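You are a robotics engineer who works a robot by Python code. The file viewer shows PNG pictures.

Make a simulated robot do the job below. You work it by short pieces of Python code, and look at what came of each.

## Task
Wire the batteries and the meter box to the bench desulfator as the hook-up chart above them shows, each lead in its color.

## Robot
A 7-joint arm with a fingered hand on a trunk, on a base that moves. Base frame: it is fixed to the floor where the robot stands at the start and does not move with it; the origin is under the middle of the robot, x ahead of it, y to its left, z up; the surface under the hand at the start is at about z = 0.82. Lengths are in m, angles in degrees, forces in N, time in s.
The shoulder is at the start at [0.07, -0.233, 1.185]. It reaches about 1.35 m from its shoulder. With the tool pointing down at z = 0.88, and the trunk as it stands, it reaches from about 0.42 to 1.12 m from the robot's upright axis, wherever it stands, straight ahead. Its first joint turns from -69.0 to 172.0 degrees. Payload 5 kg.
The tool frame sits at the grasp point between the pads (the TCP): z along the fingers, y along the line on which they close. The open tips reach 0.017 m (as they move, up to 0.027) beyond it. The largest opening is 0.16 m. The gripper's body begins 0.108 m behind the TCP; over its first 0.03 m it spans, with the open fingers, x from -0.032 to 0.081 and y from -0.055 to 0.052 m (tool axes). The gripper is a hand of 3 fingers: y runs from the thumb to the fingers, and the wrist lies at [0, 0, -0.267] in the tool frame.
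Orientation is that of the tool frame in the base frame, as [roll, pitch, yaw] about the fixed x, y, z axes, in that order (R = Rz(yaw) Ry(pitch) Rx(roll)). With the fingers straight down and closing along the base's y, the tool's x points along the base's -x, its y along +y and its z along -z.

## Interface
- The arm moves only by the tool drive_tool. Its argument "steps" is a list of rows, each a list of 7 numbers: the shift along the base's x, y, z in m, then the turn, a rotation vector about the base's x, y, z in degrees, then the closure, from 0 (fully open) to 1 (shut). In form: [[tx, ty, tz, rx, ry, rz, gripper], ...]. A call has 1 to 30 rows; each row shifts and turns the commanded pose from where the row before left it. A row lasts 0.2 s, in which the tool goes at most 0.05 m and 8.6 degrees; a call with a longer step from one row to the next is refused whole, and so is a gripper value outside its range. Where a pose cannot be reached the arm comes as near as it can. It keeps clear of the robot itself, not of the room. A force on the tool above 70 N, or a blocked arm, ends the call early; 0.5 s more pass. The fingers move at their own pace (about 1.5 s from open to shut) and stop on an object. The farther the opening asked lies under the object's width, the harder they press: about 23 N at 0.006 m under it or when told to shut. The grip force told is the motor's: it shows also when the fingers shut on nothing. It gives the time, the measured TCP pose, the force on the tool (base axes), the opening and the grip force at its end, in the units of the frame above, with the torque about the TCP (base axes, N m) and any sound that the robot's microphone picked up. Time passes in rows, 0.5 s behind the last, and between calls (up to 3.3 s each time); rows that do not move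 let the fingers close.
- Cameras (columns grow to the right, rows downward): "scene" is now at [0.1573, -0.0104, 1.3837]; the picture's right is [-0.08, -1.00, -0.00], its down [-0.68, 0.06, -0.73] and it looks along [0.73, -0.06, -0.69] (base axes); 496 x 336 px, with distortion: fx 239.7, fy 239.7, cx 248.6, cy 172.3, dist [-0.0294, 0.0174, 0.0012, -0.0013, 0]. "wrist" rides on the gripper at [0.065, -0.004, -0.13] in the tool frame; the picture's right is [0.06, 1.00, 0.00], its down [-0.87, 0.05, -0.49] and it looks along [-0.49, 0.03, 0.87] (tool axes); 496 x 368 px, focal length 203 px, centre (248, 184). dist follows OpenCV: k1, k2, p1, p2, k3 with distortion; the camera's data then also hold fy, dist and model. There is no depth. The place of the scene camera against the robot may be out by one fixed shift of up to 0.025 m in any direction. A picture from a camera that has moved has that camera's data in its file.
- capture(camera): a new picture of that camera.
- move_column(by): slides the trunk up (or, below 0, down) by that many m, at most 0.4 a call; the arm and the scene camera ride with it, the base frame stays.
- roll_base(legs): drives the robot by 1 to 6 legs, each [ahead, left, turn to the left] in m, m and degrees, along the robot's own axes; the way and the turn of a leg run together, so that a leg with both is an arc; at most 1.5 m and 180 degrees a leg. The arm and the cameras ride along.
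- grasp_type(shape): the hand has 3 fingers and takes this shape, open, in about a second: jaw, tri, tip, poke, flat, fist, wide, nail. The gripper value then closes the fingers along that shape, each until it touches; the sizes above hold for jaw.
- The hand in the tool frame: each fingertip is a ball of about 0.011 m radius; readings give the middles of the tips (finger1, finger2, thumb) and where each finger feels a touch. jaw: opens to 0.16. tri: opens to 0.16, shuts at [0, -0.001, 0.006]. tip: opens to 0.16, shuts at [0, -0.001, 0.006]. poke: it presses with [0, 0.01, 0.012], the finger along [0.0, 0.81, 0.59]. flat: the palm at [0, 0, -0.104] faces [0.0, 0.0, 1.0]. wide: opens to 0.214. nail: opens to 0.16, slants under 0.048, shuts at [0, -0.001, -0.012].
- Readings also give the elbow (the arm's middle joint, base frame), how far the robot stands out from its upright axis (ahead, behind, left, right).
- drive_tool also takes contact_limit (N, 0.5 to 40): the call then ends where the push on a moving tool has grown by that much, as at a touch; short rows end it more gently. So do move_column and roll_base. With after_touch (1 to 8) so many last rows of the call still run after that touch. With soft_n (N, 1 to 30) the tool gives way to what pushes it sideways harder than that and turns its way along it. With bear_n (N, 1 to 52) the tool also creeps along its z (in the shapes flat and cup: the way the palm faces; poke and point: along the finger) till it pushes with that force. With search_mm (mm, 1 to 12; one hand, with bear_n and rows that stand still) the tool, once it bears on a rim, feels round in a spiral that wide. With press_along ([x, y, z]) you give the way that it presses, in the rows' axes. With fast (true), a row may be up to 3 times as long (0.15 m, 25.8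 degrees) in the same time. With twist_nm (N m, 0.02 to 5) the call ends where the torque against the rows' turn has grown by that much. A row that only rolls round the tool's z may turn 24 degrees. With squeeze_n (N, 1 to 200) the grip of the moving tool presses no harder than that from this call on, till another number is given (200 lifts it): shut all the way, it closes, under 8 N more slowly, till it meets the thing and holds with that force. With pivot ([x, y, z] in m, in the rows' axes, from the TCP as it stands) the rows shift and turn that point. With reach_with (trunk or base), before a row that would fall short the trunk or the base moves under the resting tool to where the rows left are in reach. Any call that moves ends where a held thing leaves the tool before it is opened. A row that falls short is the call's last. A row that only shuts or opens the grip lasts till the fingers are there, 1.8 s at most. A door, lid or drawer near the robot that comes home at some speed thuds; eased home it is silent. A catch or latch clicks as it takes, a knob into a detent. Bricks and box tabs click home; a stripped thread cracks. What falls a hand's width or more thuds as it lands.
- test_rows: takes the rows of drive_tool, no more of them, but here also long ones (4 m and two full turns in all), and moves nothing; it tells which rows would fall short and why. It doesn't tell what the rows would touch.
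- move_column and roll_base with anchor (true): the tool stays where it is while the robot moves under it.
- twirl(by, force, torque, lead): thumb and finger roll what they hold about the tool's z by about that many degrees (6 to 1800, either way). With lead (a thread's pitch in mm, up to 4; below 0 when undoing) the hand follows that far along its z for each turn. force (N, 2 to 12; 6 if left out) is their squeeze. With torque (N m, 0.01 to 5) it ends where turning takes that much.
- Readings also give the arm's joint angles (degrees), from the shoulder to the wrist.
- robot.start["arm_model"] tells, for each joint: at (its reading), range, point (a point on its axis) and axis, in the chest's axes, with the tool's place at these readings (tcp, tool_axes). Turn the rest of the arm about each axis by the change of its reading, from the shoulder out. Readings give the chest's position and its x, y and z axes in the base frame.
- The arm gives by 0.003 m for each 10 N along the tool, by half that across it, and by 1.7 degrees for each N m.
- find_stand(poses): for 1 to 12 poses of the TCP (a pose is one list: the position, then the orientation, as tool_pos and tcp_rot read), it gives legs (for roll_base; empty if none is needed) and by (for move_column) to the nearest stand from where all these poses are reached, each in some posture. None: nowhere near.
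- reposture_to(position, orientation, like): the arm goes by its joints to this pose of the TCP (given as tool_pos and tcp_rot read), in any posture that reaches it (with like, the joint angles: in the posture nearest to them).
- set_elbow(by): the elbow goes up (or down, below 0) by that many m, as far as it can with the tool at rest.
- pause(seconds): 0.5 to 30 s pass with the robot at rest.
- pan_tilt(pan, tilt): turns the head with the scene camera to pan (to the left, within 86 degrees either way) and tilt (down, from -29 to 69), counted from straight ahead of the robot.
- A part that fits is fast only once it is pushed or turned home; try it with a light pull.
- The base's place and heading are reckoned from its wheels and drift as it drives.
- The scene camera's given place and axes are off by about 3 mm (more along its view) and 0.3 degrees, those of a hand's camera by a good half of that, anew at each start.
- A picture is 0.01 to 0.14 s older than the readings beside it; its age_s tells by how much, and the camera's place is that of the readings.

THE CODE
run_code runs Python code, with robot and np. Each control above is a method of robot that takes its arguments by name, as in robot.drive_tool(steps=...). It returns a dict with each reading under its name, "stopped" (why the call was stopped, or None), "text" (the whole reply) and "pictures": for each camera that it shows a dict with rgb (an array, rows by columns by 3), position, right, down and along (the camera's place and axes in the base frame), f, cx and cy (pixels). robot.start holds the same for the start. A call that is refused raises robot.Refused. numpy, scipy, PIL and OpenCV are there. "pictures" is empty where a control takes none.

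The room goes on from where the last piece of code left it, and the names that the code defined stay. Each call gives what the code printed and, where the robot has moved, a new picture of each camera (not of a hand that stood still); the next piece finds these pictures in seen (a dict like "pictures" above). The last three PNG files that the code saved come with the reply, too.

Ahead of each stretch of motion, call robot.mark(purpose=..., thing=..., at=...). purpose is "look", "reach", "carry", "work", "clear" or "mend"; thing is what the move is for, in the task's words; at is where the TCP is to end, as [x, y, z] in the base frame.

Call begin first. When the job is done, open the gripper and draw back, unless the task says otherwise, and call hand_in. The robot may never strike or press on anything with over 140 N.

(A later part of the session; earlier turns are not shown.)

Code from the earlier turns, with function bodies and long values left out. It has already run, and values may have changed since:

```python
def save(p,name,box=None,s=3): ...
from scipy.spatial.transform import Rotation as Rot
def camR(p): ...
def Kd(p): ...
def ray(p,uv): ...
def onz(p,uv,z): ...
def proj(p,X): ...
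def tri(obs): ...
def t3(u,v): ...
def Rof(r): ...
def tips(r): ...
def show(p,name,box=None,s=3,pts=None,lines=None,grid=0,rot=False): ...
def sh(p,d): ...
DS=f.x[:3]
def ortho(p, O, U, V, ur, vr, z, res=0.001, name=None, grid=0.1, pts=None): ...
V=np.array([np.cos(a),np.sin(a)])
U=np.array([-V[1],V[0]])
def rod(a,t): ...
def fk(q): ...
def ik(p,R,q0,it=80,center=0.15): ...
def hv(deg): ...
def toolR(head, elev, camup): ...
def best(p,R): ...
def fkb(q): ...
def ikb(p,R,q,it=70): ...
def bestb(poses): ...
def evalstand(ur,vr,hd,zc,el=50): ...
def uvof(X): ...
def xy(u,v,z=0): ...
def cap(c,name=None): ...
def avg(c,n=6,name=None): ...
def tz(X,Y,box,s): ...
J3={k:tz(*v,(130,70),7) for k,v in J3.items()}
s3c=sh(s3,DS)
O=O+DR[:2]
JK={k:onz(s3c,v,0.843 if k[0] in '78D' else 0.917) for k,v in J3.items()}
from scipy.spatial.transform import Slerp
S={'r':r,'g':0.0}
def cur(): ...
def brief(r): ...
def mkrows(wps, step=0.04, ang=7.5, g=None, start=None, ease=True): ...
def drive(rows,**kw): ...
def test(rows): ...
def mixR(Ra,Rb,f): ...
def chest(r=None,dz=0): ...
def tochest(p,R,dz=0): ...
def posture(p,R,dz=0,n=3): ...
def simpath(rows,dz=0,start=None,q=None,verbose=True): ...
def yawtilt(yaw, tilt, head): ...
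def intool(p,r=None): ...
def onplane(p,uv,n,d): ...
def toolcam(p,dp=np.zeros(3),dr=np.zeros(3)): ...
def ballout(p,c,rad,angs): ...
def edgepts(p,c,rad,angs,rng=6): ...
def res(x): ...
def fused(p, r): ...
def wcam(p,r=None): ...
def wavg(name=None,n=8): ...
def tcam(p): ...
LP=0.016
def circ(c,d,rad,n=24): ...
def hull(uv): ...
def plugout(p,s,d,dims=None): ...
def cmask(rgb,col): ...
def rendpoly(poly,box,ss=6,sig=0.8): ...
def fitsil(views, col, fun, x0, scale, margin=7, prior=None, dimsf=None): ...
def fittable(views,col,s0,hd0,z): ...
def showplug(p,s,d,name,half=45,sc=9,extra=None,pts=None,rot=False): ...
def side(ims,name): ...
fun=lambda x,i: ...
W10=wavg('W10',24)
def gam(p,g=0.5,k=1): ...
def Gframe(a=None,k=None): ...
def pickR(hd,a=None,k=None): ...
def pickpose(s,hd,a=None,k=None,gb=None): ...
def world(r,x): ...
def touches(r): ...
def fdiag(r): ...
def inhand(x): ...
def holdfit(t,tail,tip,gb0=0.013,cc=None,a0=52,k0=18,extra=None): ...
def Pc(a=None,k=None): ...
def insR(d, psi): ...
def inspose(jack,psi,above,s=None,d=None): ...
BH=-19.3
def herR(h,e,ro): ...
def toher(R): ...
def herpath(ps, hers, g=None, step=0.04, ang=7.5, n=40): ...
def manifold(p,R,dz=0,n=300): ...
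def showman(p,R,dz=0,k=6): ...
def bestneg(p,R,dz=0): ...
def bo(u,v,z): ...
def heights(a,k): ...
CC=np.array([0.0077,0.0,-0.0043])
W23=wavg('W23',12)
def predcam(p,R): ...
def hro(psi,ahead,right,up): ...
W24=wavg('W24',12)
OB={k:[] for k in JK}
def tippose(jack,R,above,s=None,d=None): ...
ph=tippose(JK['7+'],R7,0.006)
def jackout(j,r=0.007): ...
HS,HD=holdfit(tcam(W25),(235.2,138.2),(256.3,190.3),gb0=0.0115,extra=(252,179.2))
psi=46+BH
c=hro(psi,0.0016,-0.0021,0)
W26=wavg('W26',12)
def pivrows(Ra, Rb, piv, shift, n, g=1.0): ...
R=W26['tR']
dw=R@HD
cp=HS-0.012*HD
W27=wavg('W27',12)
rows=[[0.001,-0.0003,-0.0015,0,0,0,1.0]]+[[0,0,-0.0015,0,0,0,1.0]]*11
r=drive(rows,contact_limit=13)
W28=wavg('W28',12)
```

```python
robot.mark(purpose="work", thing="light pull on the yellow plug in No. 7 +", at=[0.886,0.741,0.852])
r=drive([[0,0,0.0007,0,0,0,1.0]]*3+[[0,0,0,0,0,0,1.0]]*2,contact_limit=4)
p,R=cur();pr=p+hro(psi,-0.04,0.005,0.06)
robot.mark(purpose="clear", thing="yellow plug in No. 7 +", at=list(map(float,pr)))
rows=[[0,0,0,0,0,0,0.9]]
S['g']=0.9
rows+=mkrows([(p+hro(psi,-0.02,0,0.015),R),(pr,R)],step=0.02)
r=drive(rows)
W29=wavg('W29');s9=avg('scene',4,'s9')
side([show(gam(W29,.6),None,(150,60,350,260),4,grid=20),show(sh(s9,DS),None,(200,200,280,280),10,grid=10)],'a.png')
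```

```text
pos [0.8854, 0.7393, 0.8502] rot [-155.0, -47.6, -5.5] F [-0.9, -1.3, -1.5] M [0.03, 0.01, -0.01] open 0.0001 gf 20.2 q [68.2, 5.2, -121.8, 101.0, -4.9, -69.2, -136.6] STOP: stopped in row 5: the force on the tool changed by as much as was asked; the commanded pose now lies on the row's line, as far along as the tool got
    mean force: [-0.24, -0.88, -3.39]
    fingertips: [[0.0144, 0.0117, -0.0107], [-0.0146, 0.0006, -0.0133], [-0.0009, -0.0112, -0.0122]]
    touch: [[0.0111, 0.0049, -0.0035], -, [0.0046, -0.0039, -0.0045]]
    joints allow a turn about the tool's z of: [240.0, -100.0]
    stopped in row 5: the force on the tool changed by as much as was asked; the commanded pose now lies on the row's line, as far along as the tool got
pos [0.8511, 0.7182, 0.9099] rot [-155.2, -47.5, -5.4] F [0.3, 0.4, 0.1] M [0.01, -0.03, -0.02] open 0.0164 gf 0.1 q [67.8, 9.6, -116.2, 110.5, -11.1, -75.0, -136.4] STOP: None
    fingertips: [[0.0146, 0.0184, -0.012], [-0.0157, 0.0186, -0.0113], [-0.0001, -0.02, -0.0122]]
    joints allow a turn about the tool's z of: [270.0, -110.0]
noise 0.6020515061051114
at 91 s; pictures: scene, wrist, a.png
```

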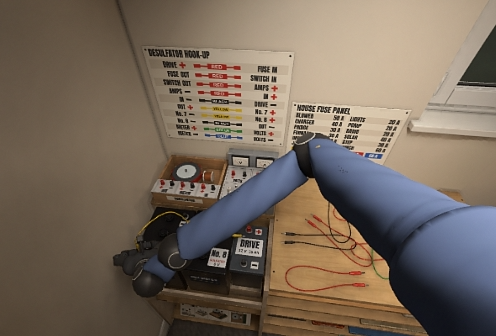

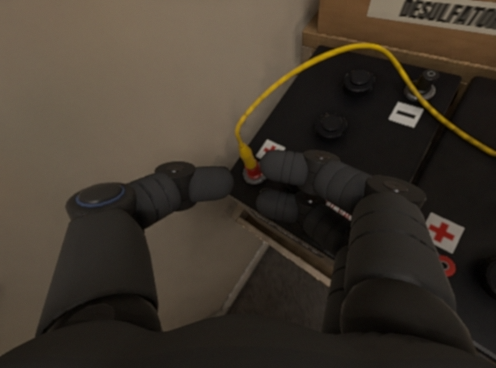

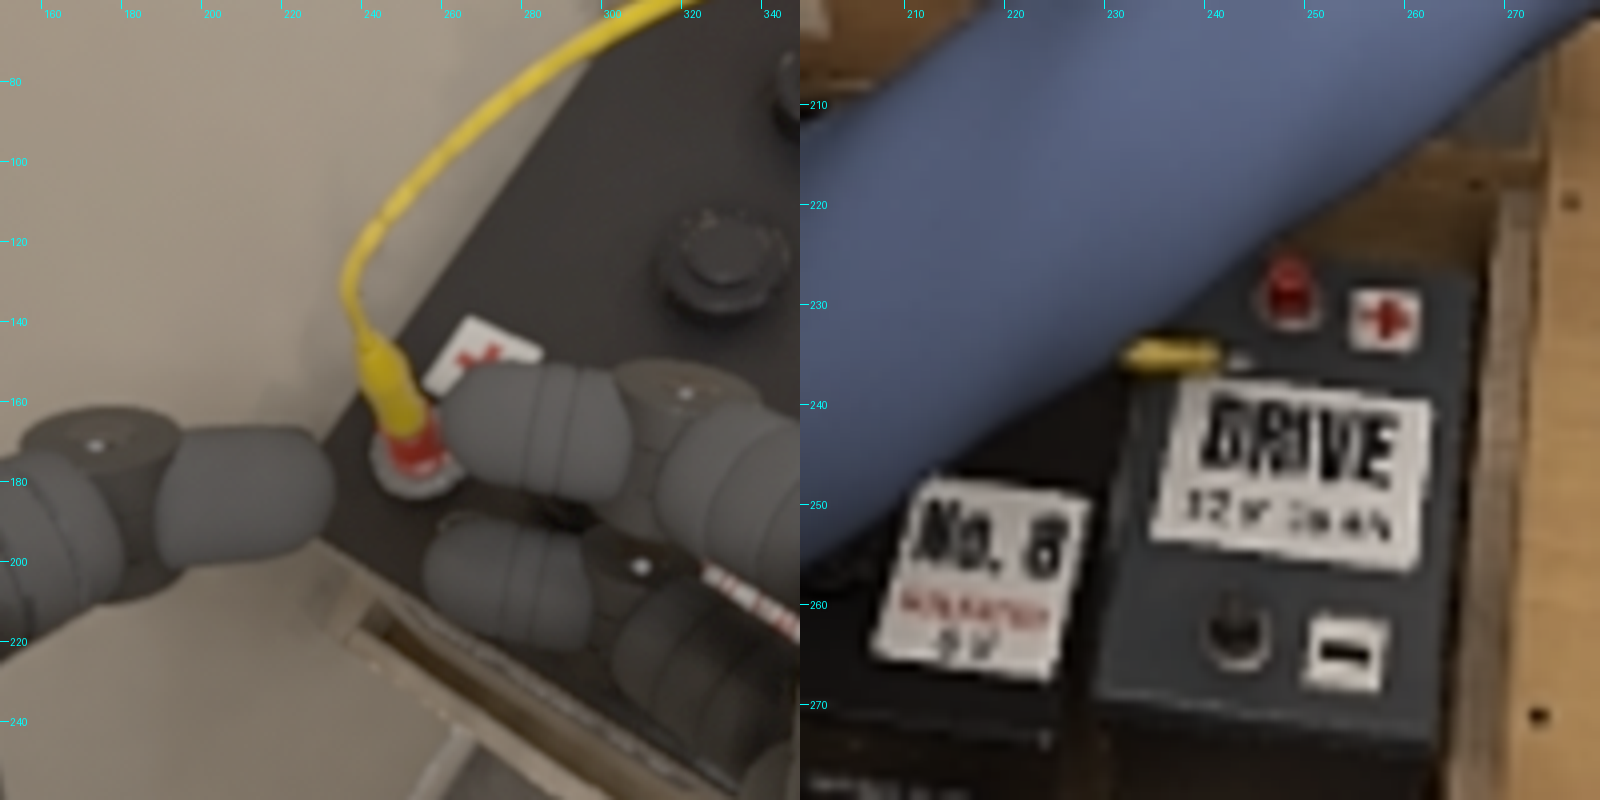

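```python
ZB=0.822
JK['7+']=np.array([0.8894,0.7373,0.846])
s9c=sh(s9,DS)
a_,b_=onz(s9c,(241.6,235.3),ZB+.005),onz(s9c,(231.5,234.7),ZB+.005)
hd=np.degrees(np.arctan2(*(a_-b_)[1::-1]));print(uvof(a_),uvof(b_),hd,uvof(onz(s9c,(248.4,229.8),ZB+.005)))
GB=0.020;AA=63.;KK=32.
pp,Rp=pickpose(a_,hd);print(toher(Rp));showman(pp,Rp,0,7)
p,R=cur()
ph=pp+[0,0,0.055]
rows=mkrows([(xy(0.36,0.06,1.0),mixR(R,Rp,.3)),(xy(0.2,0.16,0.98),mixR(R,Rp,.75)),(ph,Rp)],step=0.035)
r2=rows+mkrows([(pp,Rp)],start=(ph,Rp));print(simpath(r2,verbose=False));test(r2)
```

```text
[0.1315 0.1927 0.827 ] [0.1716 0.1902 0.827 ] -105.74794865094051 [0.1081 0.221  0.827 ]
[-105.7479   63.     -148.    ]
    [  80.    9. -121.   85.  -84.   -5. -142.] elbow [-0.05  0.22  1.38]
    [  83.    7. -126.   86.  -80.   -2. -141.] elbow [-0.03  0.22  1.4 ]
    [  86.    5. -131.   87.  -75.    2. -140.] elbow [-0.01  0.21  1.43]
    [  87.    4. -133.   87.  -73.    4. -139.] elbow [-0.    0.21  1.44]
    [  90.    1. -138.   88.  -68.    7. -137.] elbow [0.02 0.21 1.46]
    [  93.   -3. -146.   89.  -60.   12. -133.] elbow [0.05 0.19 1.49]
    [  94.   -4. -147.   89.  -59.   13. -133.] elbow [0.06 0.19 1.5 ]
(array([100.9767, -23.    , 147.    , 105.03  ,  11.08  ,  19.559 , -93.2083]), (np.float64(1.3137183186364223), np.float64(0.0)))
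17 every row is in reach
fingertips at the last pose, as now bent (base frame): [[0.914, 0.364, 0.836], [0.892, 0.347, 0.848], [0.876, 0.383, 0.833]]
at 91 s; pictures: scene, wrist
```

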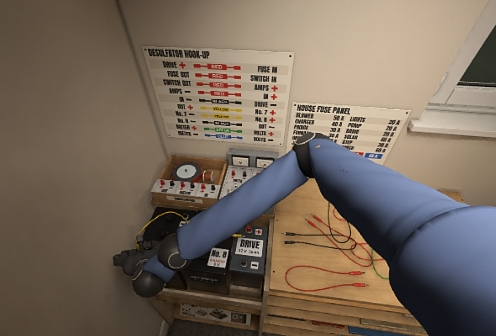

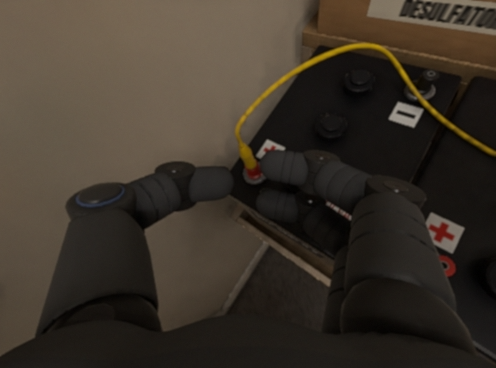

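```python
robot.mark(purpose="reach", thing="yellow lead, second plug", at=list(map(float,pp)))
drive(rows)
W30=wavg('W30')
sP,hP,e=fittable([W30],'yellow',a_,hd,ZB+.005);print(sP,uvof(sP),hP,e)
show(gam(W30,.6),'a.png',(120,20,380,220),5,grid=20,lines=list(plugout(W30,sP,hv(hP))))
```

```text
pos [0.8893, 0.3639, 0.8838] rot [165.2, 22.6, 39.5] F [0.3, -0.1, -0.7] M [0.01, 0.01, -0.01] open 0.0163 gf 0.0 q [92.7, 4.7, -132.1, 93.1, -74.4, 6.4, -136.4] STOP: None
    fingertips: [[0.0146, 0.0184, -0.012], [-0.0157, 0.0186, -0.0113], [-0.0001, -0.02, -0.0122]]
    joints allow a turn about the tool's z of: [310.0, -40.0]
[0.8856 0.36   0.827 ] [0.1353 0.1869 0.827 ] -106.21284619057207 0.09683538513151894
at 95 s; pictures: scene, wrist, a.png
```

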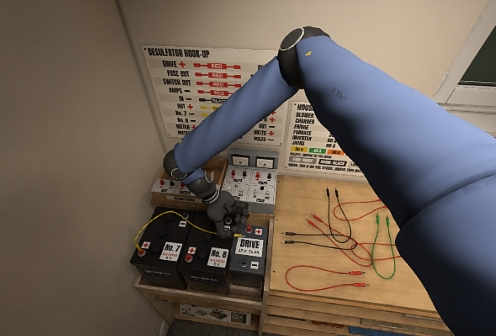

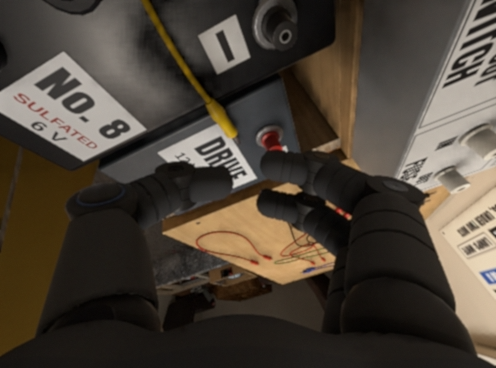

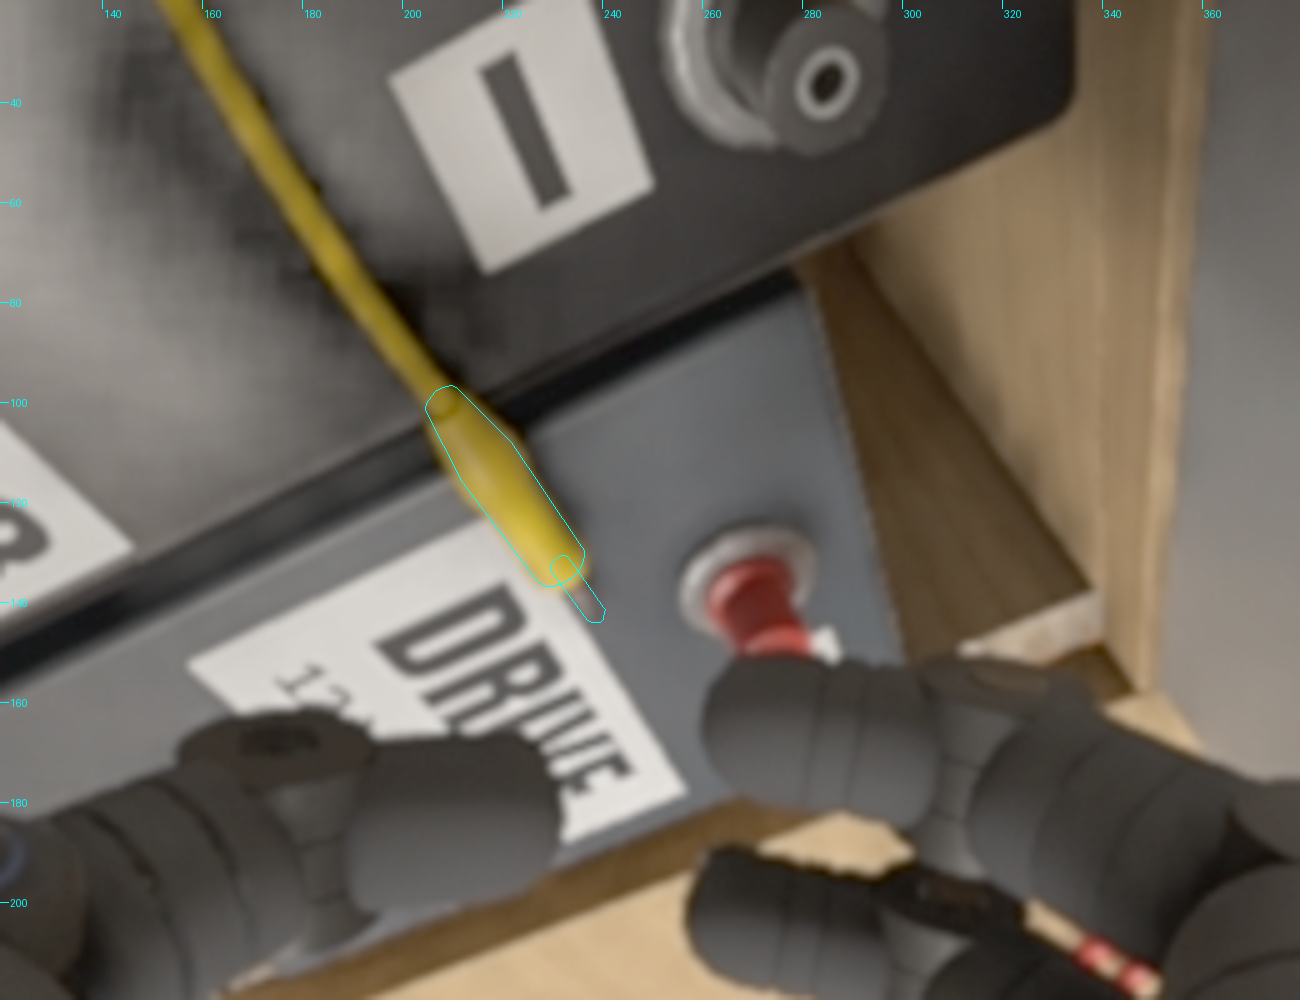

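```python
OB['8-'].append((W30,(285,36)));X,e=tri(OB['8-']);print('8-',X,uvof(X),e);JK['8-']=X
print('label',tri([(W23,(391.7,161.5)),(W30,(216.5,74.3))]),tri([(W23,(391.7,161.5)),(W30,(197,35.5))]),tri([(W23,(414,157)),(W30,(250.3,56.7))]))
for q in[(230,104),(232,95),(150,143),(150,133),(269,136.5)]:print(q,uvof(onz(W30,q,ZB)))
print('D+ washer',uvof(onz(W30,(269,136.5),ZB+.005)))
def handpts(g=0.92,closed=False):
    # capsule chain of the nail shape in the tool frame: (a,b,radius)
    dy=0.16*(1-g)/2+0.0115
    yf,yt=(0.0115,-0.0112) if closed else(dy,-dy);y2=0.002 if closed else dy
    C=[]
    for x,y in((0.015,yf),(-0.015,y2)):
        t=np.array([x,y,-0.012]);dip=t+[0,0.0225,-0.0095];pip=np.array([x,0.5*y+0.051,-0.058]);mcp=np.array([x,0.04,-0.108])
        C+=[(t,dip,0.0107),(dip,pip,0.012),(pip,mcp,0.014),(t+[0,-0.005,0.007],t+[0,-0.005,0.007],0.005)]
    t=np.array([0,yt,-0.013]);dip=t+[0,-0.023,-0.0065];pip=np.array([0,0.5*yt-0.055,-0.059]);mcp=np.array([0,-0.04,-0.108])
    C+=[(t,dip,0.0122),(dip,pip,0.0135),(pip,mcp,0.016),(t+[0,0.005,0.008],t+[0,0.005,0.008],0.006)]
    C+=[(np.array([0,-.028,-.135]),np.array([0,.028,-.135]),0.033),(np.array([0,0,-.15]),np.array([0,0,-.27]),0.04),(np.array([0,0,-.27]),np.array([0,0,-.27]),0.052),(np.array([0.067,-0.002,-0.125]),np.array([0.073,-0.002,-0.14]),0.017)]
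    pts=[];rad=[];nm=[]
    names=['f1d','f1m','f1p','f1n','f2d','f2m','f2p','f2n','thd','thm','thp','thn','palm','neck','wrist','cam']
    for (a,b,r_),n in zip(C,names):
        for f in np.linspace(0,1,6):pts.append(a+f*(b-a));rad.append(r_);nm.append(n)
    return np.array(pts),np.array(rad),nm
JK['D+']=np.array([*onz(W30,(269,136.5),ZB+.005)[:2],0.846])
PLUGGED={'7+'}
def obstacles(skip=()):
    o=[]
    for k,j in JK.items():
        if k in skip:continue
        o.append((k,j[:2],0.008,j[2]))
        if k in PLUGGED:o+=[(k+'plug',j[:2],0.0055,j[2]+0.038)]
    for u,v in CAPS:o.append(('cap',xy(u,v)[:2],0.018,ZB+0.012))
    o.append(('toggle',xy(0.183,0.372)[:2],0.005,0.918));o.append(('fuse',xy(0.072,0.378)[:2],0.008,0.915))
    return o
CAPS=[uvof(onz(s3c,tz(*q,(130,70),7),ZB+.008))[:2] for q in[(122,655),(55,765),(498,686),(455,802),(397,930)]]+[uvof(onz(W24,(274,250),ZB+.008))[:2]];print(np.round(CAPS,3))
def clear(p,R,g=0.92,closed=False,skip=(),n=4,floor=False):
    pts,rad,nm=handpts(g,closed);W=p+pts@R.T;res={}
    def add(k,dist):
        i=np.argmin(dist);res[k]=(round(float(dist[i]),4),nm[i])
    for k,c,r_,top in obstacles(skip):
        dh=np.linalg.norm(W[:,:2]-c,axis=1)-r_;dv=W[:,2]-top
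        dist=np.hypot(np.maximum(dh,0),np.maximum(dv,0))-rad
        if k not in res or dist.min()<res[k][0]:add(k,dist)
    uv=np.c_[(W[:,:2]-O)@U,(W[:,:2]-O)@V,W[:,2]]
    for k,lo,hi in[('boxes',(0.008,0.295,0),(0.535,0.55,0.897)),('meters',(0.008,0.485,0),(0.245,0.55,0.975)),('Lwall',(0.56,-2,0),(2,2,3)),('Bwall',(-2,0.545,0),(2,2,3))]+([('tops',(-0.84,0,0),(0.52,0.55,ZB))] if floor else []):
        add(k,np.linalg.norm(np.maximum(0,np.maximum(np.array(lo)-uv,uv-np.array(hi))),axis=1)-rad)
    return sorted(res.items(),key=lambda t:t[1][0])[:n]
pp,Rp=pickpose(sP,hP,gb=0.018)
print(clear(pp,Rp),clear(pp,Rp,closed=True))
pts,rad,nm=handpts();print([ (n,np.round(uvof(pp+Rp@x),3)) for n,x in zip(nm[::6],pts[::6]) if n in('f1n','thn','thm','f2n')])
```

```text
8- [0.9613 0.4001 0.8518] [0.1982 0.2451 0.8518] [array([-0.1, -0.1]), array([-0.3,  0.3])]
label (array([0.9366, 0.42  , 0.8806]), [array([-0.3,  7.1]), array([20.4, -5.3])]) (array([0.9371, 0.4251, 0.8473]), [array([-1.2,  8.1]), array([22.4, -3.3])]) (array([0.9383, 0.3942, 0.8249]), [array([-0.1, -0.3]), array([-0.7,  0.4])])
(230, 104) [0.1583 0.1975 0.822 ]
(232, 95) [0.1646 0.2024 0.822 ]
(150, 143) [0.1599 0.1178 0.822 ]
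(150, 133) [0.1682 0.1254 0.822 ]
(269, 136.5) [0.1063 0.2164 0.822 ]
D+ washer [0.1112 0.2165 0.827 ]
[[0.445 0.234]
 [0.443 0.161]
 [0.262 0.235]
 [0.261 0.161]
 [0.264 0.09 ]
 [0.445 0.087]]
[('D+', (0.0036, 'f2m')), ('8-', (0.0326, 'f1m')), ('boxes', (0.0402, 'f1p')), ('cap', (0.0475, 'thp'))] [('D+', (0.0101, 'f2m')), ('8-', (0.0317, 'f1m')), ('boxes', (0.043, 'f1p')), ('cap', (0.0478, 'thp'))]
[('f1n', array([0.15 , 0.201, 0.828])), ('f2n', array([0.127, 0.186, 0.839])), ('thm', array([0.168, 0.146, 0.834])), ('thn', array([0.149, 0.171, 0.828]))]
at 95 s; pictures: none, as the robot has not moved
```

```python
def resync(W): return (W['tp'],W['tR'])
pp,Rp=pickpose(sP+[0,0,.002],hP,gb=0.018)
drive(mkrows([(pp+[0,0,0.018],Rp,0.92)],step=0.02,start=resync(W30)))
W31=wavg('W31')
x,e=fitsil([W30,W31],'yellow',lambda x,i:(x[:3],hv(x[3])),[*sP,hP],[.001,.001,.001,2]);print(x,e)
for z in(0.826,0.830):print(fittable([W30],'yellow',sP,hP,z),fittable([W31],'yellow',sP,hP,z))
showplug(gam(W31,.6),x[:3],hv(x[3]),'a.png',50,7)
```

```text
pos [0.8833, 0.3686, 0.8445] rot [164.5, 22.4, 38.3] F [0.0, 0.1, -0.4] M [0.0, 0.0, 0.01] open 0.0117 gf 0.1 q [89.5, 3.5, -133.1, 90.3, -73.4, 4.8, -135.6] STOP: None
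    fingertips: [[0.0152, 0.0159, -0.0125], [-0.0153, 0.0157, -0.0116], [0.0, -0.0171, -0.0144]]
    joints allow a turn about the tool's z of: [310.0, -40.0]
[   0.8831    0.3567    0.8225 -105.5249] 0.16345474915826297
(array([0.8852, 0.3593, 0.826 ]), np.float64(-106.22212601379488), np.float64(0.095399628351551)) (array([0.884 , 0.3599, 0.826 ]), np.float64(-105.6369302898195), np.float64(0.16756959932961246))
(array([0.8869, 0.3619, 0.83  ]), np.float64(-106.203556236682), np.float64(0.10530197714634759)) (array([0.8862, 0.3637, 0.83  ]), np.float64(-105.7491116488681), np.float64(0.18424908906553866))
at 96 s; pictures: scene, wrist, a.png
```

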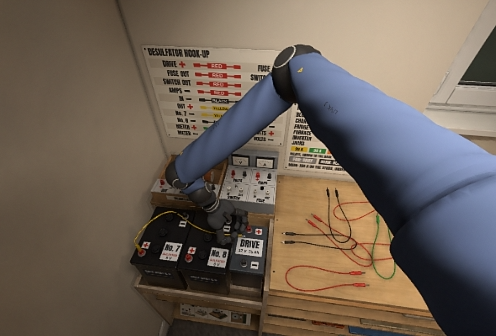

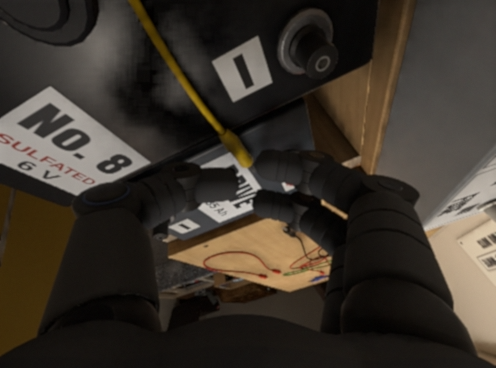

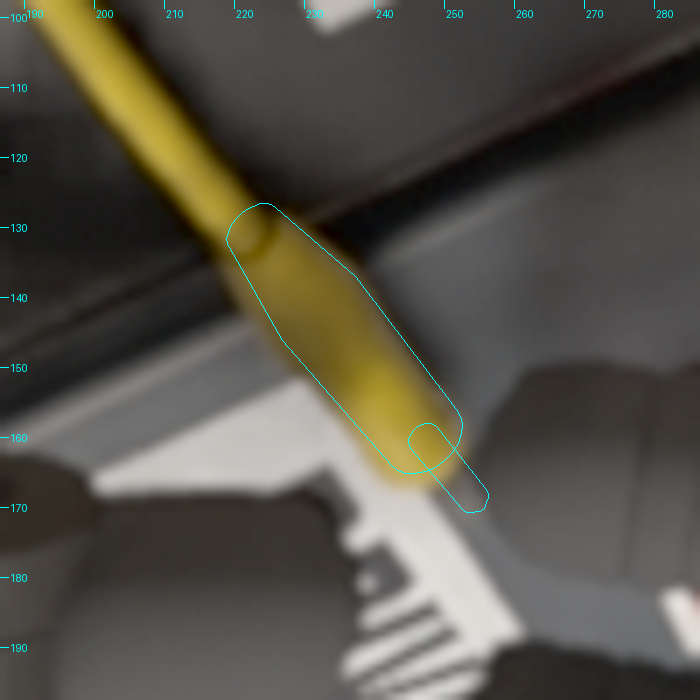

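```python
def godown(s,hd,W,gb=None):
    pp,Rp=pickpose(s,hd,gb=gb)
    rows=mkrows([(pp+[0,0,0.009],Rp,0.92)],step=0.008,start=resync(W))+[[0,0,-0.003,0,0,0,0.92]]*5
    r=drive(rows,contact_limit=3);fdiag(r);print('off target',np.array(r['tool_pos'])-pp);return r
def shut():
    r=drive([[0,0,-0.0015,0,0,0,0.95],[0,0,-0.0012,0,0,0,0.98],[0,0,-0.0003,0,0,0,1.0],[0,0,0,0,0,0,1.0],[0,0,0,0,0,0,1.0],[0,0,0,0,0,0,1.0]],squeeze_n=20);fdiag(r);return r
sP=np.array([0.884,0.3595,0.8255]);hP=-105.8
r=godown(sP,hP,W31,0.0185)
W32=wavg('W32')
if r['stopped'] and tips(r)[2][2]<0.838: r=shut()
W33=wavg('W33')
side([showplug(gam(W32,.6),sP,hv(hP),None,40,8),show(gam(W33,.6),None,(205,120,290,205),8,grid=5)],'a.png')
```

```text
pos [0.8817, 0.3667, 0.8248] rot [165.1, 22.8, 39.1] F [1.0, -1.1, 0.9] M [-0.01, 0.06, -0.01] open 0.0124 gf 0.0 q [87.9, 3.3, -133.8, 89.1, -72.5, 4.1, -136.6] STOP: stopped in row 7: the force on the tool changed by as much as was asked; the commanded pose now lies on the row's line, as far along as the tool got
    fingertips: [[0.015, 0.0165, -0.0114], [-0.015, 0.0164, -0.0113], [-0.0002, -0.0183, -0.0129]]
    touch: [-, -, [0.005, -0.0453, -0.0079]]
    joints allow a turn about the tool's z of: [310.0, -40.0]
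    stopped in row 7: the force on the tool changed by as much as was asked; the commanded pose now lies on the row's line, as far along as the tool got
    f1 z 0.8331 
    f2 z 0.8446 
    th z 0.8320 ('touch rel', array([-0.0155,  0.0194, -0.0129]), 'z 0.8192')
off target [-0.0004 -0.0007  0.0001]
pos [0.8797, 0.3674, 0.8231] rot [165.2, 22.7, 39.1] F [-1.4, 1.0, 5.3] M [0.05, -0.08, 0.04] open 0.0019 gf 19.6 q [87.8, 3.3, -133.8, 89.0, -72.4, 4.0, -136.6] STOP: None
    mean force: [-1.13, 0.97, 4.01]
    fingertips: [[0.0151, 0.015, -0.0112], [-0.0155, 0.0039, -0.0163], [-0.0005, -0.011, -0.0141]]
    touch: [[0.0115, 0.0076, -0.0021], -, [0.0072, -0.0025, -0.0041]]
    joints allow a turn about the tool's z of: [310.0, -40.0]
    f1 z 0.8308 ('touch rel', array([-0.0088, -0.0009, -0.0085]), 'z 0.8223')
    f2 z 0.8445 
    th z 0.8333 ('touch rel', array([ 0.0101, -0.0057, -0.0099]), 'z 0.8234')
at 99 s; pictures: scene, wrist, a.png
```

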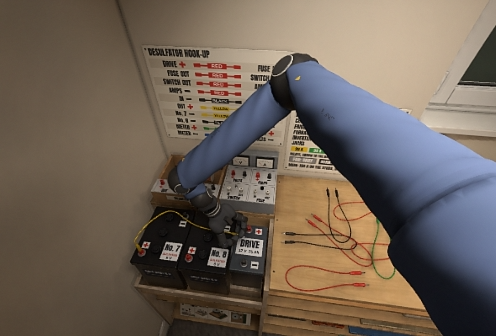

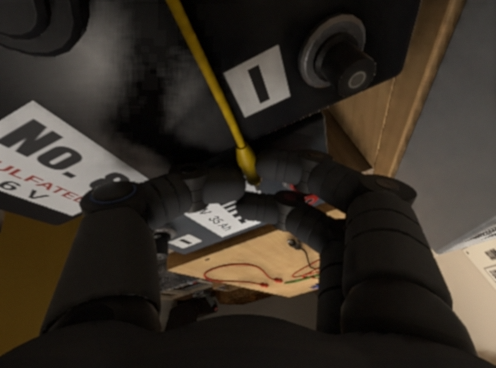

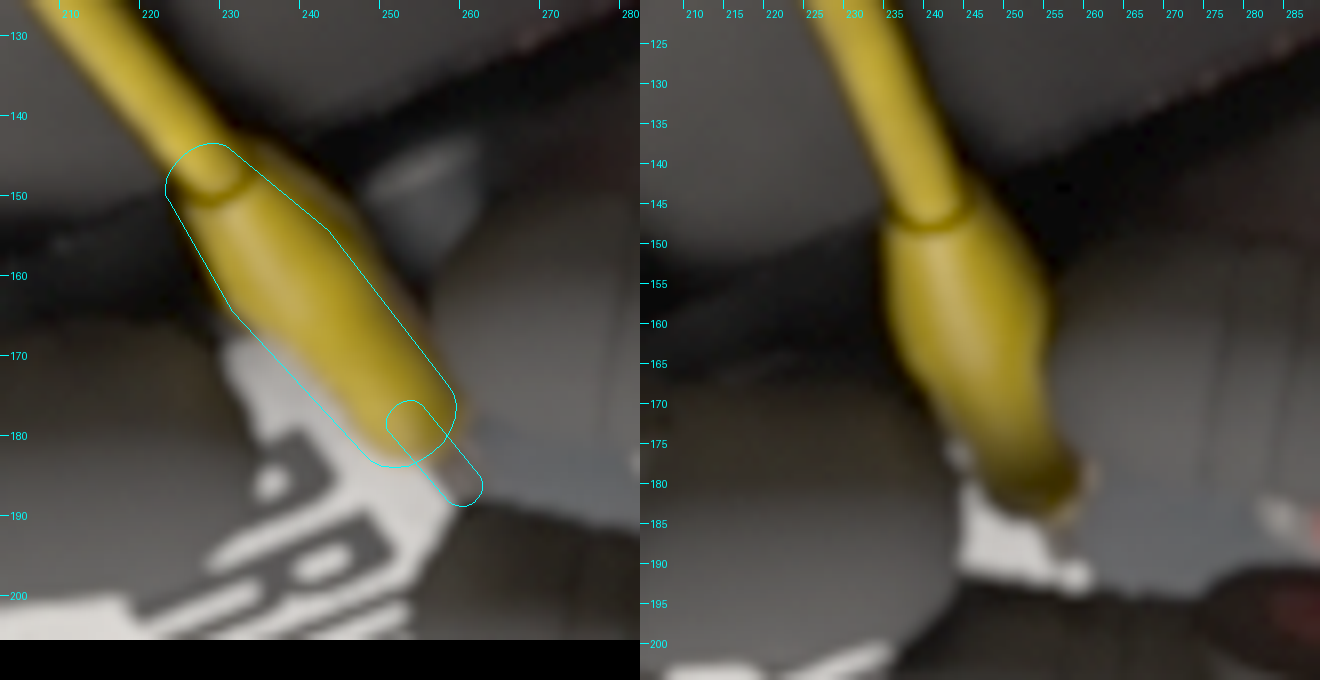

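```python
p,R=cur();R2=pickR(hP,70,36)
rows=pivrows(R,R2,CC,[0,0,-0.001],3)
r=drive(rows,squeeze_n=3);fdiag(r)
r=drive([[0,0,0,0,0,0,1.0]]*3,squeeze_n=22);fdiag(r)
W34=wavg('W34')
show(gam(W34,.6),'a.png',(205,120,290,205),7,grid=5)
```

```text
pos [0.8792, 0.3665, 0.8214] rot [167.4, 16.3, 36.6] F [-0.9, -2.1, 5.4] M [0.08, 0.01, -0.01] open 0.0001 gf 4.2 q [88.3, 7.8, -132.2, 93.2, -67.9, -0.5, -132.9] STOP: None
    fingertips: [[0.0152, 0.011, -0.0126], [-0.0143, 0.0057, -0.0145], [0.0, -0.0113, -0.013]]
    touch: [[0.0128, 0.0052, -0.003], [-0.0084, 0.0059, -0.0043], [0.006, -0.0042, -0.0061]]
    joints allow a turn about the tool's z of: [310.0, -40.0]
    f1 z 0.8312 ('touch rel', array([-0.0064, -0.0003, -0.0095]), 'z 0.8217')
    f2 z 0.8402 ('touch rel', array([ 0.0038, -0.0002, -0.0112]), 'z 0.8290')
    th z 0.8312 ('touch rel', array([ 0.0085, -0.0042, -0.0067]), 'z 0.8246')
pos [0.8809, 0.368, 0.8207] rot [167.6, 16.0, 36.7] F [-1.2, 0.2, 4.8] M [0.05, -0.05, 0.03] open 0.0001 gf 22.0 q [88.3, 7.9, -132.1, 93.4, -67.8, -0.6, -132.9] STOP: None
    mean force: [-0.22, -0.57, 3.93]
    fingertips: [[0.0152, 0.011, -0.0126], [-0.0149, 0.0027, -0.0157], [0.0001, -0.0099, -0.0136]]
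    touch: [[0.0117, 0.0048, -0.0057], -, [0.0057, -0.0026, -0.0064]]
    joints allow a turn about the tool's z of: [310.0, -40.0]
    f1 z 0.8306 ('touch rel', array([-0.0072,  0.0003, -0.0068]), 'z 0.8238')
    f2 z 0.8401 
    th z 0.8314 ('touch rel', array([ 0.0083, -0.0046, -0.0068]), 'z 0.8246')
at 101 s; pictures: scene, wrist, a.png
```

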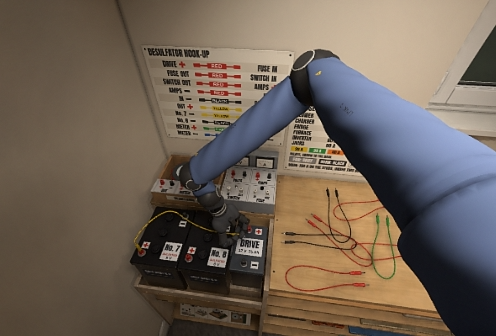

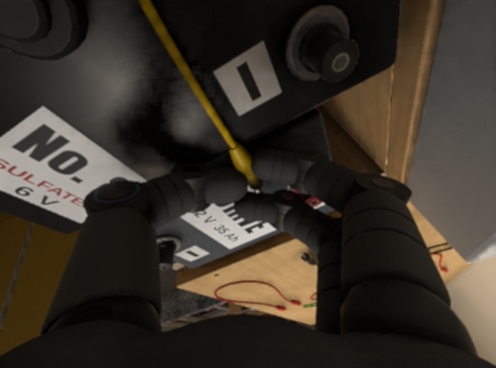

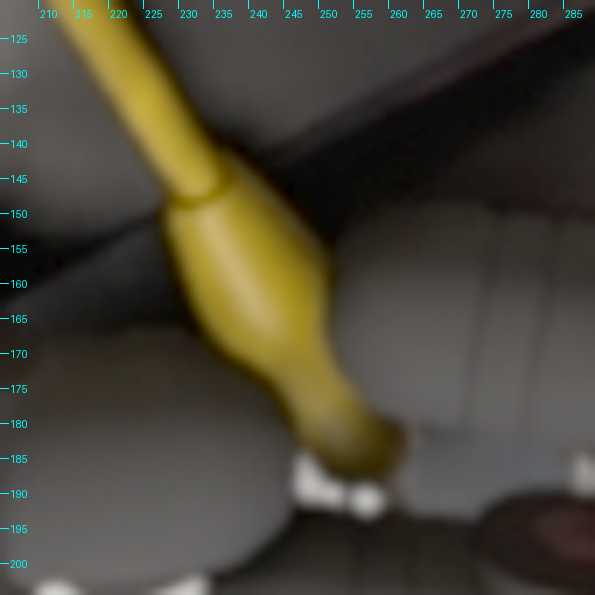

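```python
CC=np.array([0.0083,0.0007,-0.0055])
HS,HD=holdfit(tcam(W34),(232.6,145),None,gb0=0.015,extra=(255.3,182),a0=68,k0=26)
DZ={'OUT+':(1.1635,0.6528),'MET+':(1.133,0.567),'MET-':(1.118,0.5262)}
# refresh the box jacks from the wrist view at the measured height
for k in('OUT+','MET+','MET-','IN+','IN-','SWI','SWO'):JK[k]=onz(*OB[k][-1],0.917)
JK['OUT-']=(JK['OUT+']+JK['MET+'])/2;JK['8-']=onz(W30,(285,36),0.847);JK['7-']=onz(W24,(402.3,134.6),0.846)
for k in('8+','D-'):JK[k]=onz(s3c,J3[k],0.8475);JK[k][2]=0.846
ZB=0.8205
def survey(k,psis,els=(24,38),kk=None):
    kk=kk or np.degrees(np.arctan2(HD[1],-HD[0]));j=JK[k];cp=HS-0.015*HD;gb=0.015
    for psi in psis:
        o=''
        for el,ab in zip(els,(0.011,0.0)):
            R=herR(psi+BH,el,kk);p=j+[0,0,gb+ab]-R@cp
            o+=' | el%d m%d %s'%(el,bestneg(p,R)[0],' '.join('%s:%.0f(%s)'%(a,b[0]*1000,b[1]) for a,b in clear(p,R,closed=True,skip=(k,),n=3)))
        o+=' | open '+' '.join('%s:%.0f(%s)'%(a,b[0]*1000,b[1]) for a,b in clear(p,R,g=0.93,skip=(k,),n=2))
        print(psi,o)
survey('OUT+',(15,25,35,45,60))
```

```text
hold [ 0.0084  0.001  -0.0055 70.798  27.7932  0.0158] res [ 0.2  0.6  0.1  0.4 -0.1  0.  -0.2  0.1] tip [-0.0181  0.015   0.005 ]
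15  | el24 m28 Lwall:-6(thp) boxes:12(f2m) OUT-:13(f1m) | el38 m29 Lwall:-8(thp) OUT-:7(f1m) boxes:9(f2m) | open Lwall:-11(thp) boxes:3(f2m)
25  | el24 m31 Lwall:5(thp) OUT-:11(f2m) boxes:12(f2m) | el38 m33 Lwall:-0(thp) OUT-:6(f1m) boxes:9(f2m) | open Lwall:-3(thp) boxes:3(f2m)
35  | el24 m27 OUT-:5(f2m) boxes:12(f2m) Lwall:16(thp) | el38 m35 OUT-:6(f1m) boxes:9(f2m) Lwall:9(thp) | open OUT-:-3(f2m) boxes:3(f2m)
45  | el24 m26 OUT-:-2(f2m) MET+:9(f2p) boxes:12(f2m) | el38 m36 OUT-:-1(f2m) boxes:9(f2m) MET+:12(f2p) | open OUT-:-10(f2m) boxes:3(f2m)
60  | el24 m21 OUT-:-7(f2m) MET+:-2(f2p) boxes:12(f2m) | el38 m30 OUT-:-9(f2m) MET+:1(f2p) boxes:9(f2m) | open OUT-:-12(f2m) MET+:-4(f2p)
at 101 s; pictures: none, as the robot has not moved
```

```python
psi=31+BH;Ri=herR(psi,24,27)
pj=tippose(JK['OUT+'],Ri,0);pl=pj+hro(psi,0.015,0.05,0.05);print(proj(predcam(pl,Ri),JK['OUT+']),clear(pl,Ri,closed=True))
p,R=cur();S['g']=1.0
robot.mark(purpose="carry", thing="yellow lead to OUT +", at=list(map(float,pl)))
rows=mkrows([(p+[0,0,0.03],R),(xy(0.22,0.21,0.96),mixR(R,Ri,.35)),(xy(0.38,0.31,1.01),mixR(R,Ri,.85)),(pl,Ri)],step=0.03)
rows=[[0,0,0.004,0,0,0,1.0]]+rows;rows[1][2]-=0.004
test(rows+mkrows([(pj,Ri)],start=(pl,Ri)))
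```

```text
[234.1714 247.8412] [('Lwall', (0.0446, 'thp')), ('MET+', (0.0489, 'f2p')), ('OUT-', (0.0498, 'f2m')), ('MET-', (0.0554, 'f2p'))]
21 every row is in reach
fingertips at the last pose, as now bent (base frame): [[1.162, 0.639, 0.95], [1.145, 0.658, 0.931], [1.154, 0.664, 0.948]]
at 101 s; pictures: scene, wrist
```

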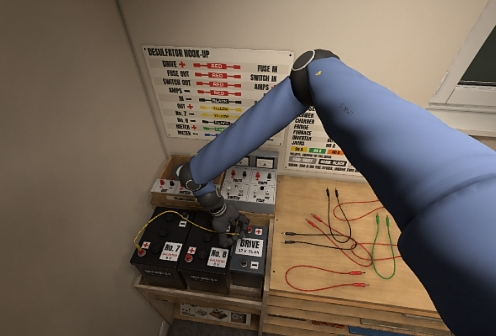

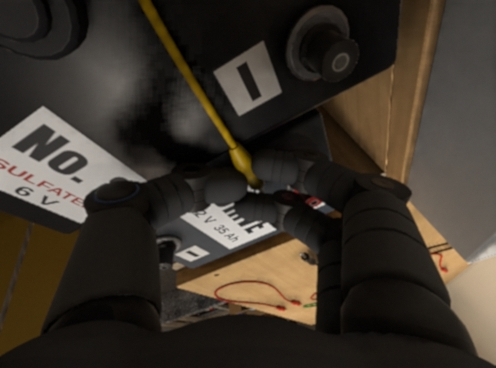

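```python
def pathclear(rows,closed=True,skip=(),start=None,first=0):
    p,R=cur() if start is None else start;best=None
    for i,x in enumerate(rows):
        p=p+x[:3];R=Rot.from_rotvec(np.radians(x[3:6])).as_matrix()@R
        if i<first:continue
        c=clear(p,R,min(x[6],.97),closed,skip,1)[0]
        if best is None or c[1][0]<best[1][1][0]:best=(i,c)
    return best
pc=pathclear(rows);print(pc)
if pc[1][1][0]>0.005:
    r=drive(rows);fdiag(r)
    W35=wavg('W35',12)
    show(gam(W35,.7),'a.png',(190,120,330,290),6,grid=10,lines=jackout(JK['OUT+'])[:2]+list(plugout(tcam(W35),HS,HD)))
```

```text
(0, ('D+', (0.0096, 'f2m')))
pos [1.1906, 0.612, 0.9916] rot [-135.2, -54.0, -39.0] F [-1.4, 0.2, -0.5] M [0.0, -0.04, 0.01] open 0.0001 gf 22.1 q [87.1, 8.3, -127.4, 89.0, -11.5, -60.1, -108.6] STOP: None
    fingertips: [[0.0139, 0.0135, -0.0104], [-0.0151, 0.0031, -0.0154], [0.0001, -0.0099, -0.0136]]
    touch: [[0.0099, 0.0045, -0.0062], -, [0.0044, -0.0033, -0.0073]]
    joints allow a turn about the tool's z of: [270.0, -90.0]
    f1 z 1.0016 ('touch rel', array([ 0.0019,  0.0105, -0.0013]), 'z 1.0003')
    f2 z 0.9845 
    th z 1.0015 ('touch rel', array([ 0.0075, -0.0064, -0.0019]), 'z 0.9996')
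at 105 s; pictures: scene, wrist, a.png
```

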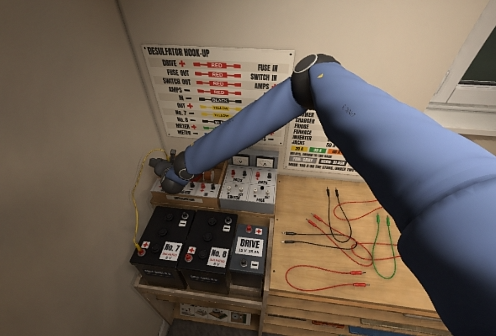

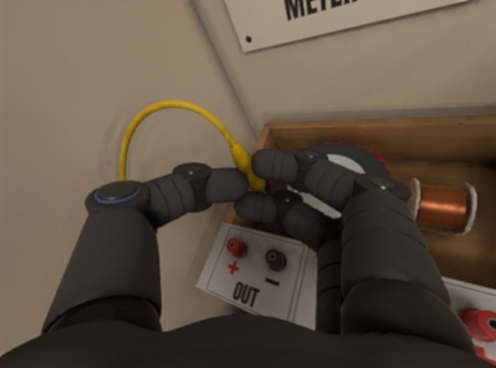

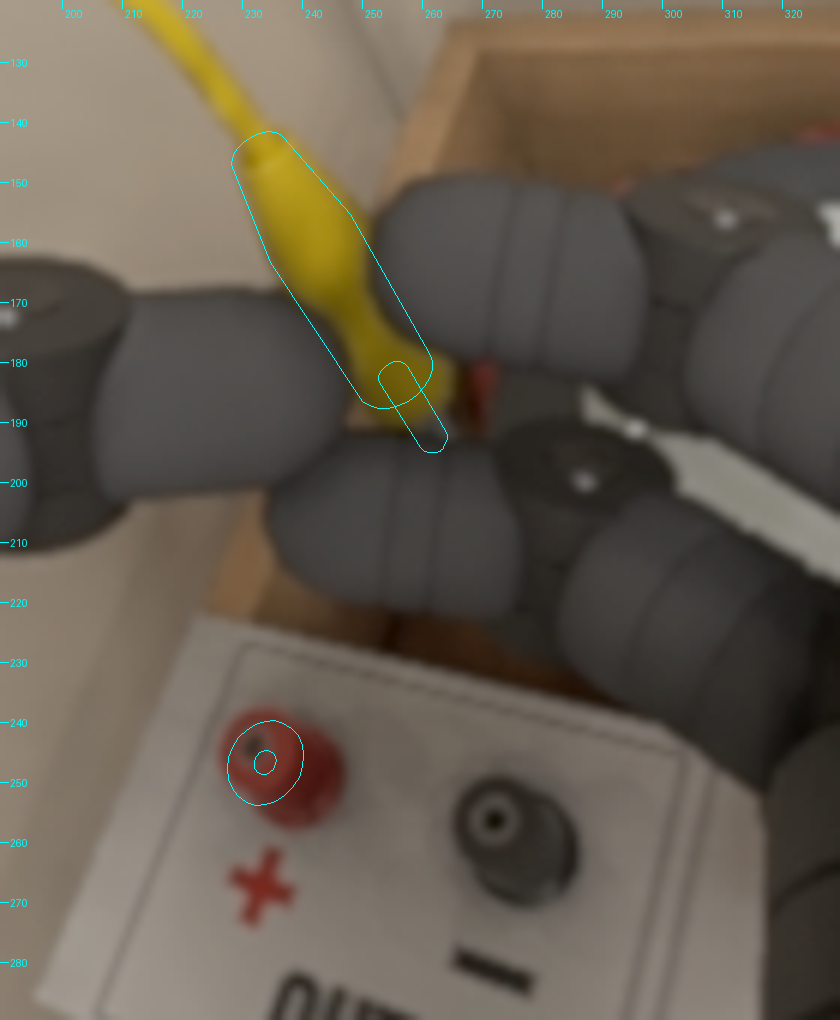

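```python
side([show(gam(W35,.6),None,(222,132,274,200),11,grid=5),show(gam(W35,.6),None,(220,228,290,278),10,grid=5)],'a.png')
```

```text
at 105 s; pictures: a.png
```

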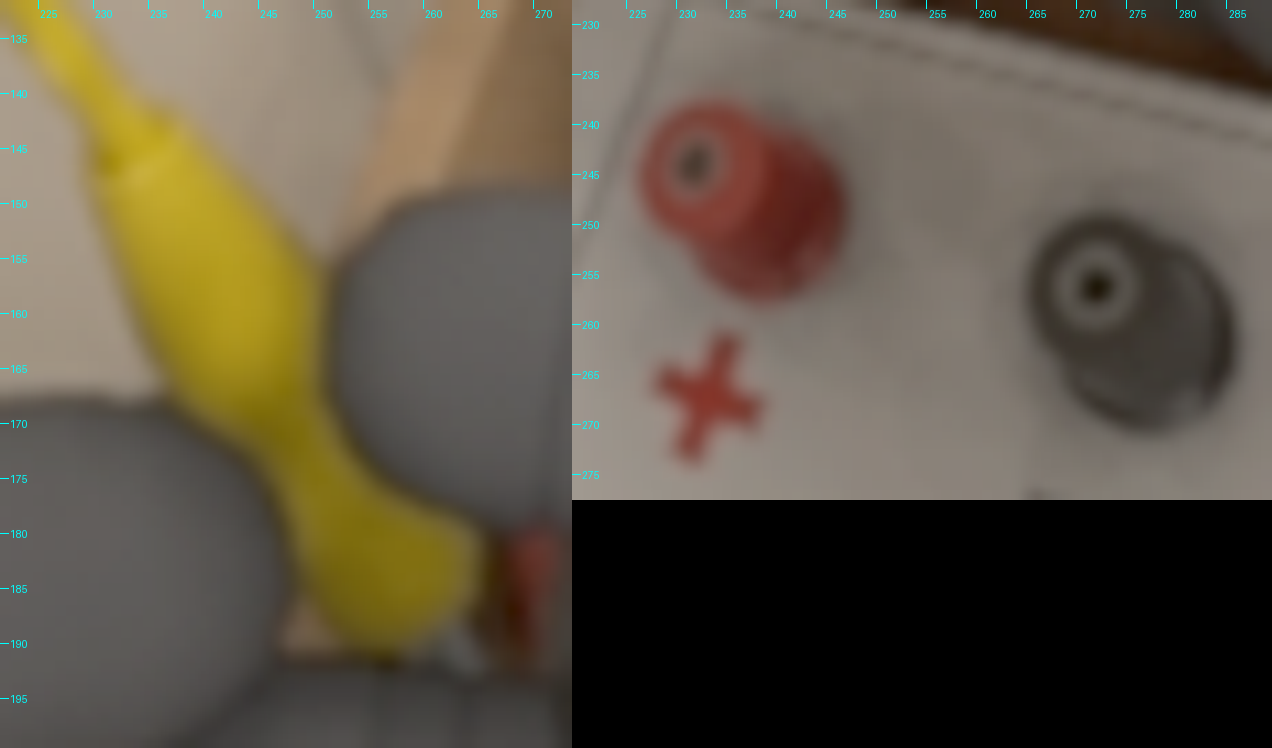

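```python
side([show(gam(W29,.6),None,(228,132,272,190),11,grid=5),showplug(gam(W30,.6),np.array([0.8852,0.3593,0.8255]),hv(-106.2),None,29,11),showplug(gam(W10,.6),np.array([0.6246,-0.1824,0.8255]),hv(60.2),None,29,11)],'a.png')
for n,W,z in(('W30',W30,.8255),):
    print(np.linalg.norm(onz(W,(207.8,99.7),z)-onz(W,(232.6,133.7),z)))
print(tri([(W29,(241.8,144.8)),(W28,(234.2,147.5))]))
OB['OUT+'].append((W35,(231.8,244.1)));OB['OUT-'].append((W35,(272,256.2)))
print(tri(OB['OUT+']),tri([(W35,(239.2,249.3)),(W24,(325.5,17.5))]),tri([(W35,(277.3,261.7)),(W24,(364,16.5))]))
```

```text
0.040150415970127605
(array([0.8833, 0.7324, 0.8976]), [array([0.1, 0.4]), array([-0.2, -0.7])])
(array([1.1683, 0.6579, 0.9112]), [array([ 0., -0.]), array([-0.,  0.])]) (array([1.1664, 0.6551, 0.8974]), [array([0.2, 0. ]), array([-0.2, -0.1])]) (array([1.1512, 0.6137, 0.897 ]), [array([0.2, 0. ]), array([-0.2, -0. ])])
at 105 s; pictures: a.png
```

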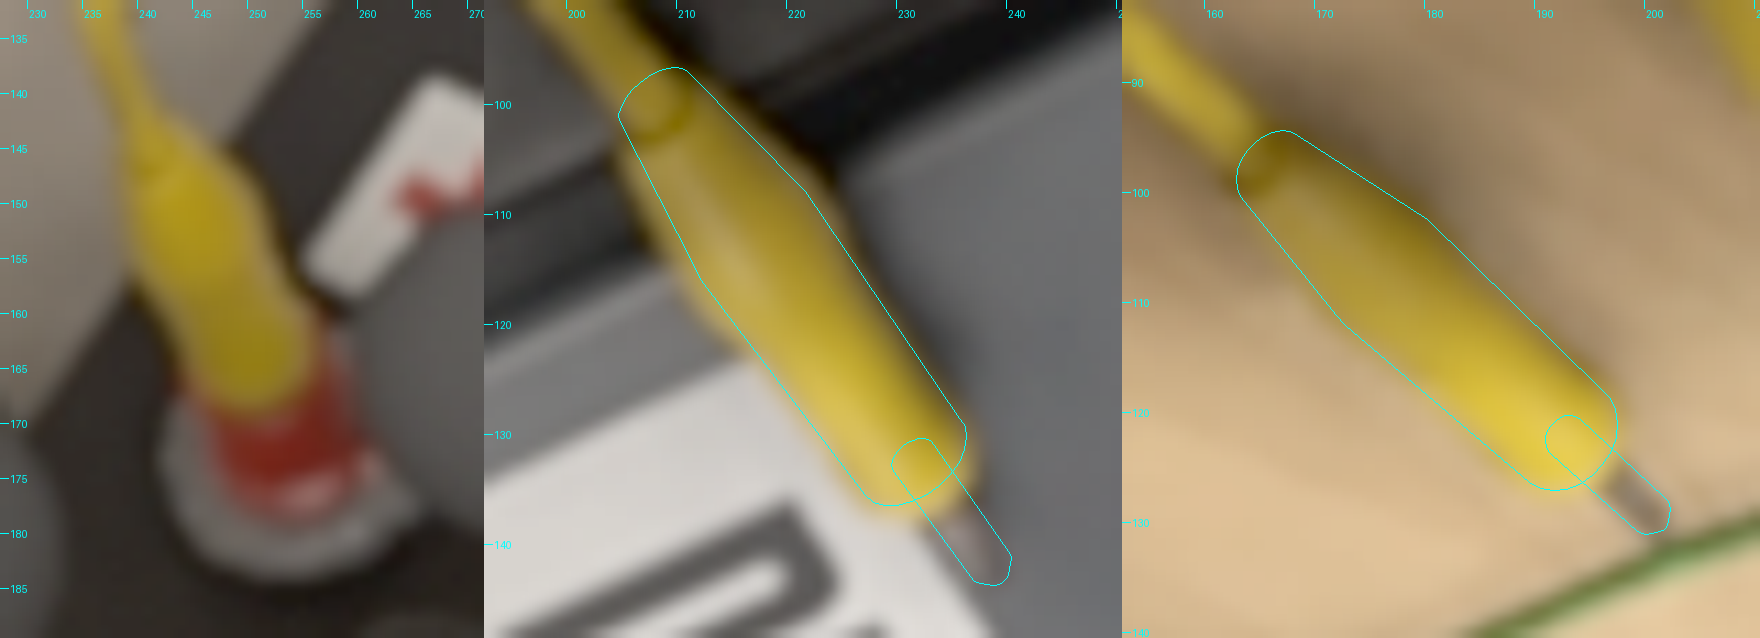

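```python
RP=0.0056;LB=0.026;LT=0.040;RT=0.0032
JK['OUT+']=onz(W35,(231.8,244.1),0.917);JK['OUT-']=onz(W35,(272,256.2),0.917);print(JK['OUT+'],JK['OUT-'])
CC=np.array([0.0078,0.001,-0.0065])
HS,HD=holdfit(tcam(W35),(233.6,144.3),None,gb0=0.016,extra=(257.3,185.2),a0=72,k0=28)
Ri=herR(psi,21,29);print(Ri@HD)
ph=tippose(JK['OUT+'],Ri,0.006);print(clear(ph-[0,0,.012],Ri,closed=True,skip=('OUT+',)))
robot.mark(purpose="carry", thing="yellow lead to OUT +", at=list(map(float,ph)))
rows=mkrows([(ph+[0,0,0.02],Ri),(ph,Ri)],step=0.02,start=resync(W35))
drive(rows)
W36=wavg('W36',16);print(W36['tp']-ph)
side([show(gam(W36,.6),None,(222,132,284,206),11,grid=5,lines=jackout(JK['OUT+'])[:2]+list(plugout(tcam(W36),HS,HD))),show(gam(W36,.6),None,(222,132,284,206),11,grid=5)],'a.png')
```

```text
[1.1664 0.6551 0.917 ] [1.1517 0.6136 0.917 ]
hold [ 0.0081  0.0018 -0.0064 73.912  27.3931  0.0174] res [ 0.5  1.4  0.2  0.7 -0.2  0.1 -0.5  0.2] tip [-0.0204  0.0166  0.0029]
[-0.0892  0.009  -0.996 ]
[('OUT-', (0.0044, 'f2m')), ('Lwall', (0.0076, 'thp')), ('boxes', (0.0102, 'f2p')), ('MET+', (0.0188, 'f1p'))]
pos [1.1701, 0.6589, 0.9451] rot [-127.9, -54.8, -45.8] F [-0.3, 0.5, -0.6] M [-0.02, -0.04, -0.01] open 0.0001 gf 21.9 q [83.7, 1.8, -132.2, 84.1, -4.8, -64.9, -107.2] STOP: None
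    fingertips: [[0.0145, 0.0123, -0.0109], [-0.0151, 0.0031, -0.0154], [0.0001, -0.0099, -0.0136]]
    touch: [[0.0111, 0.0045, -0.0061], -, [0.0037, -0.0029, -0.0069]]
    joints allow a turn about the tool's z of: [270.0, -100.0]
[-0.001  -0.0035 -0.003 ]
at 107 s; pictures: scene, wrist, a.png
```

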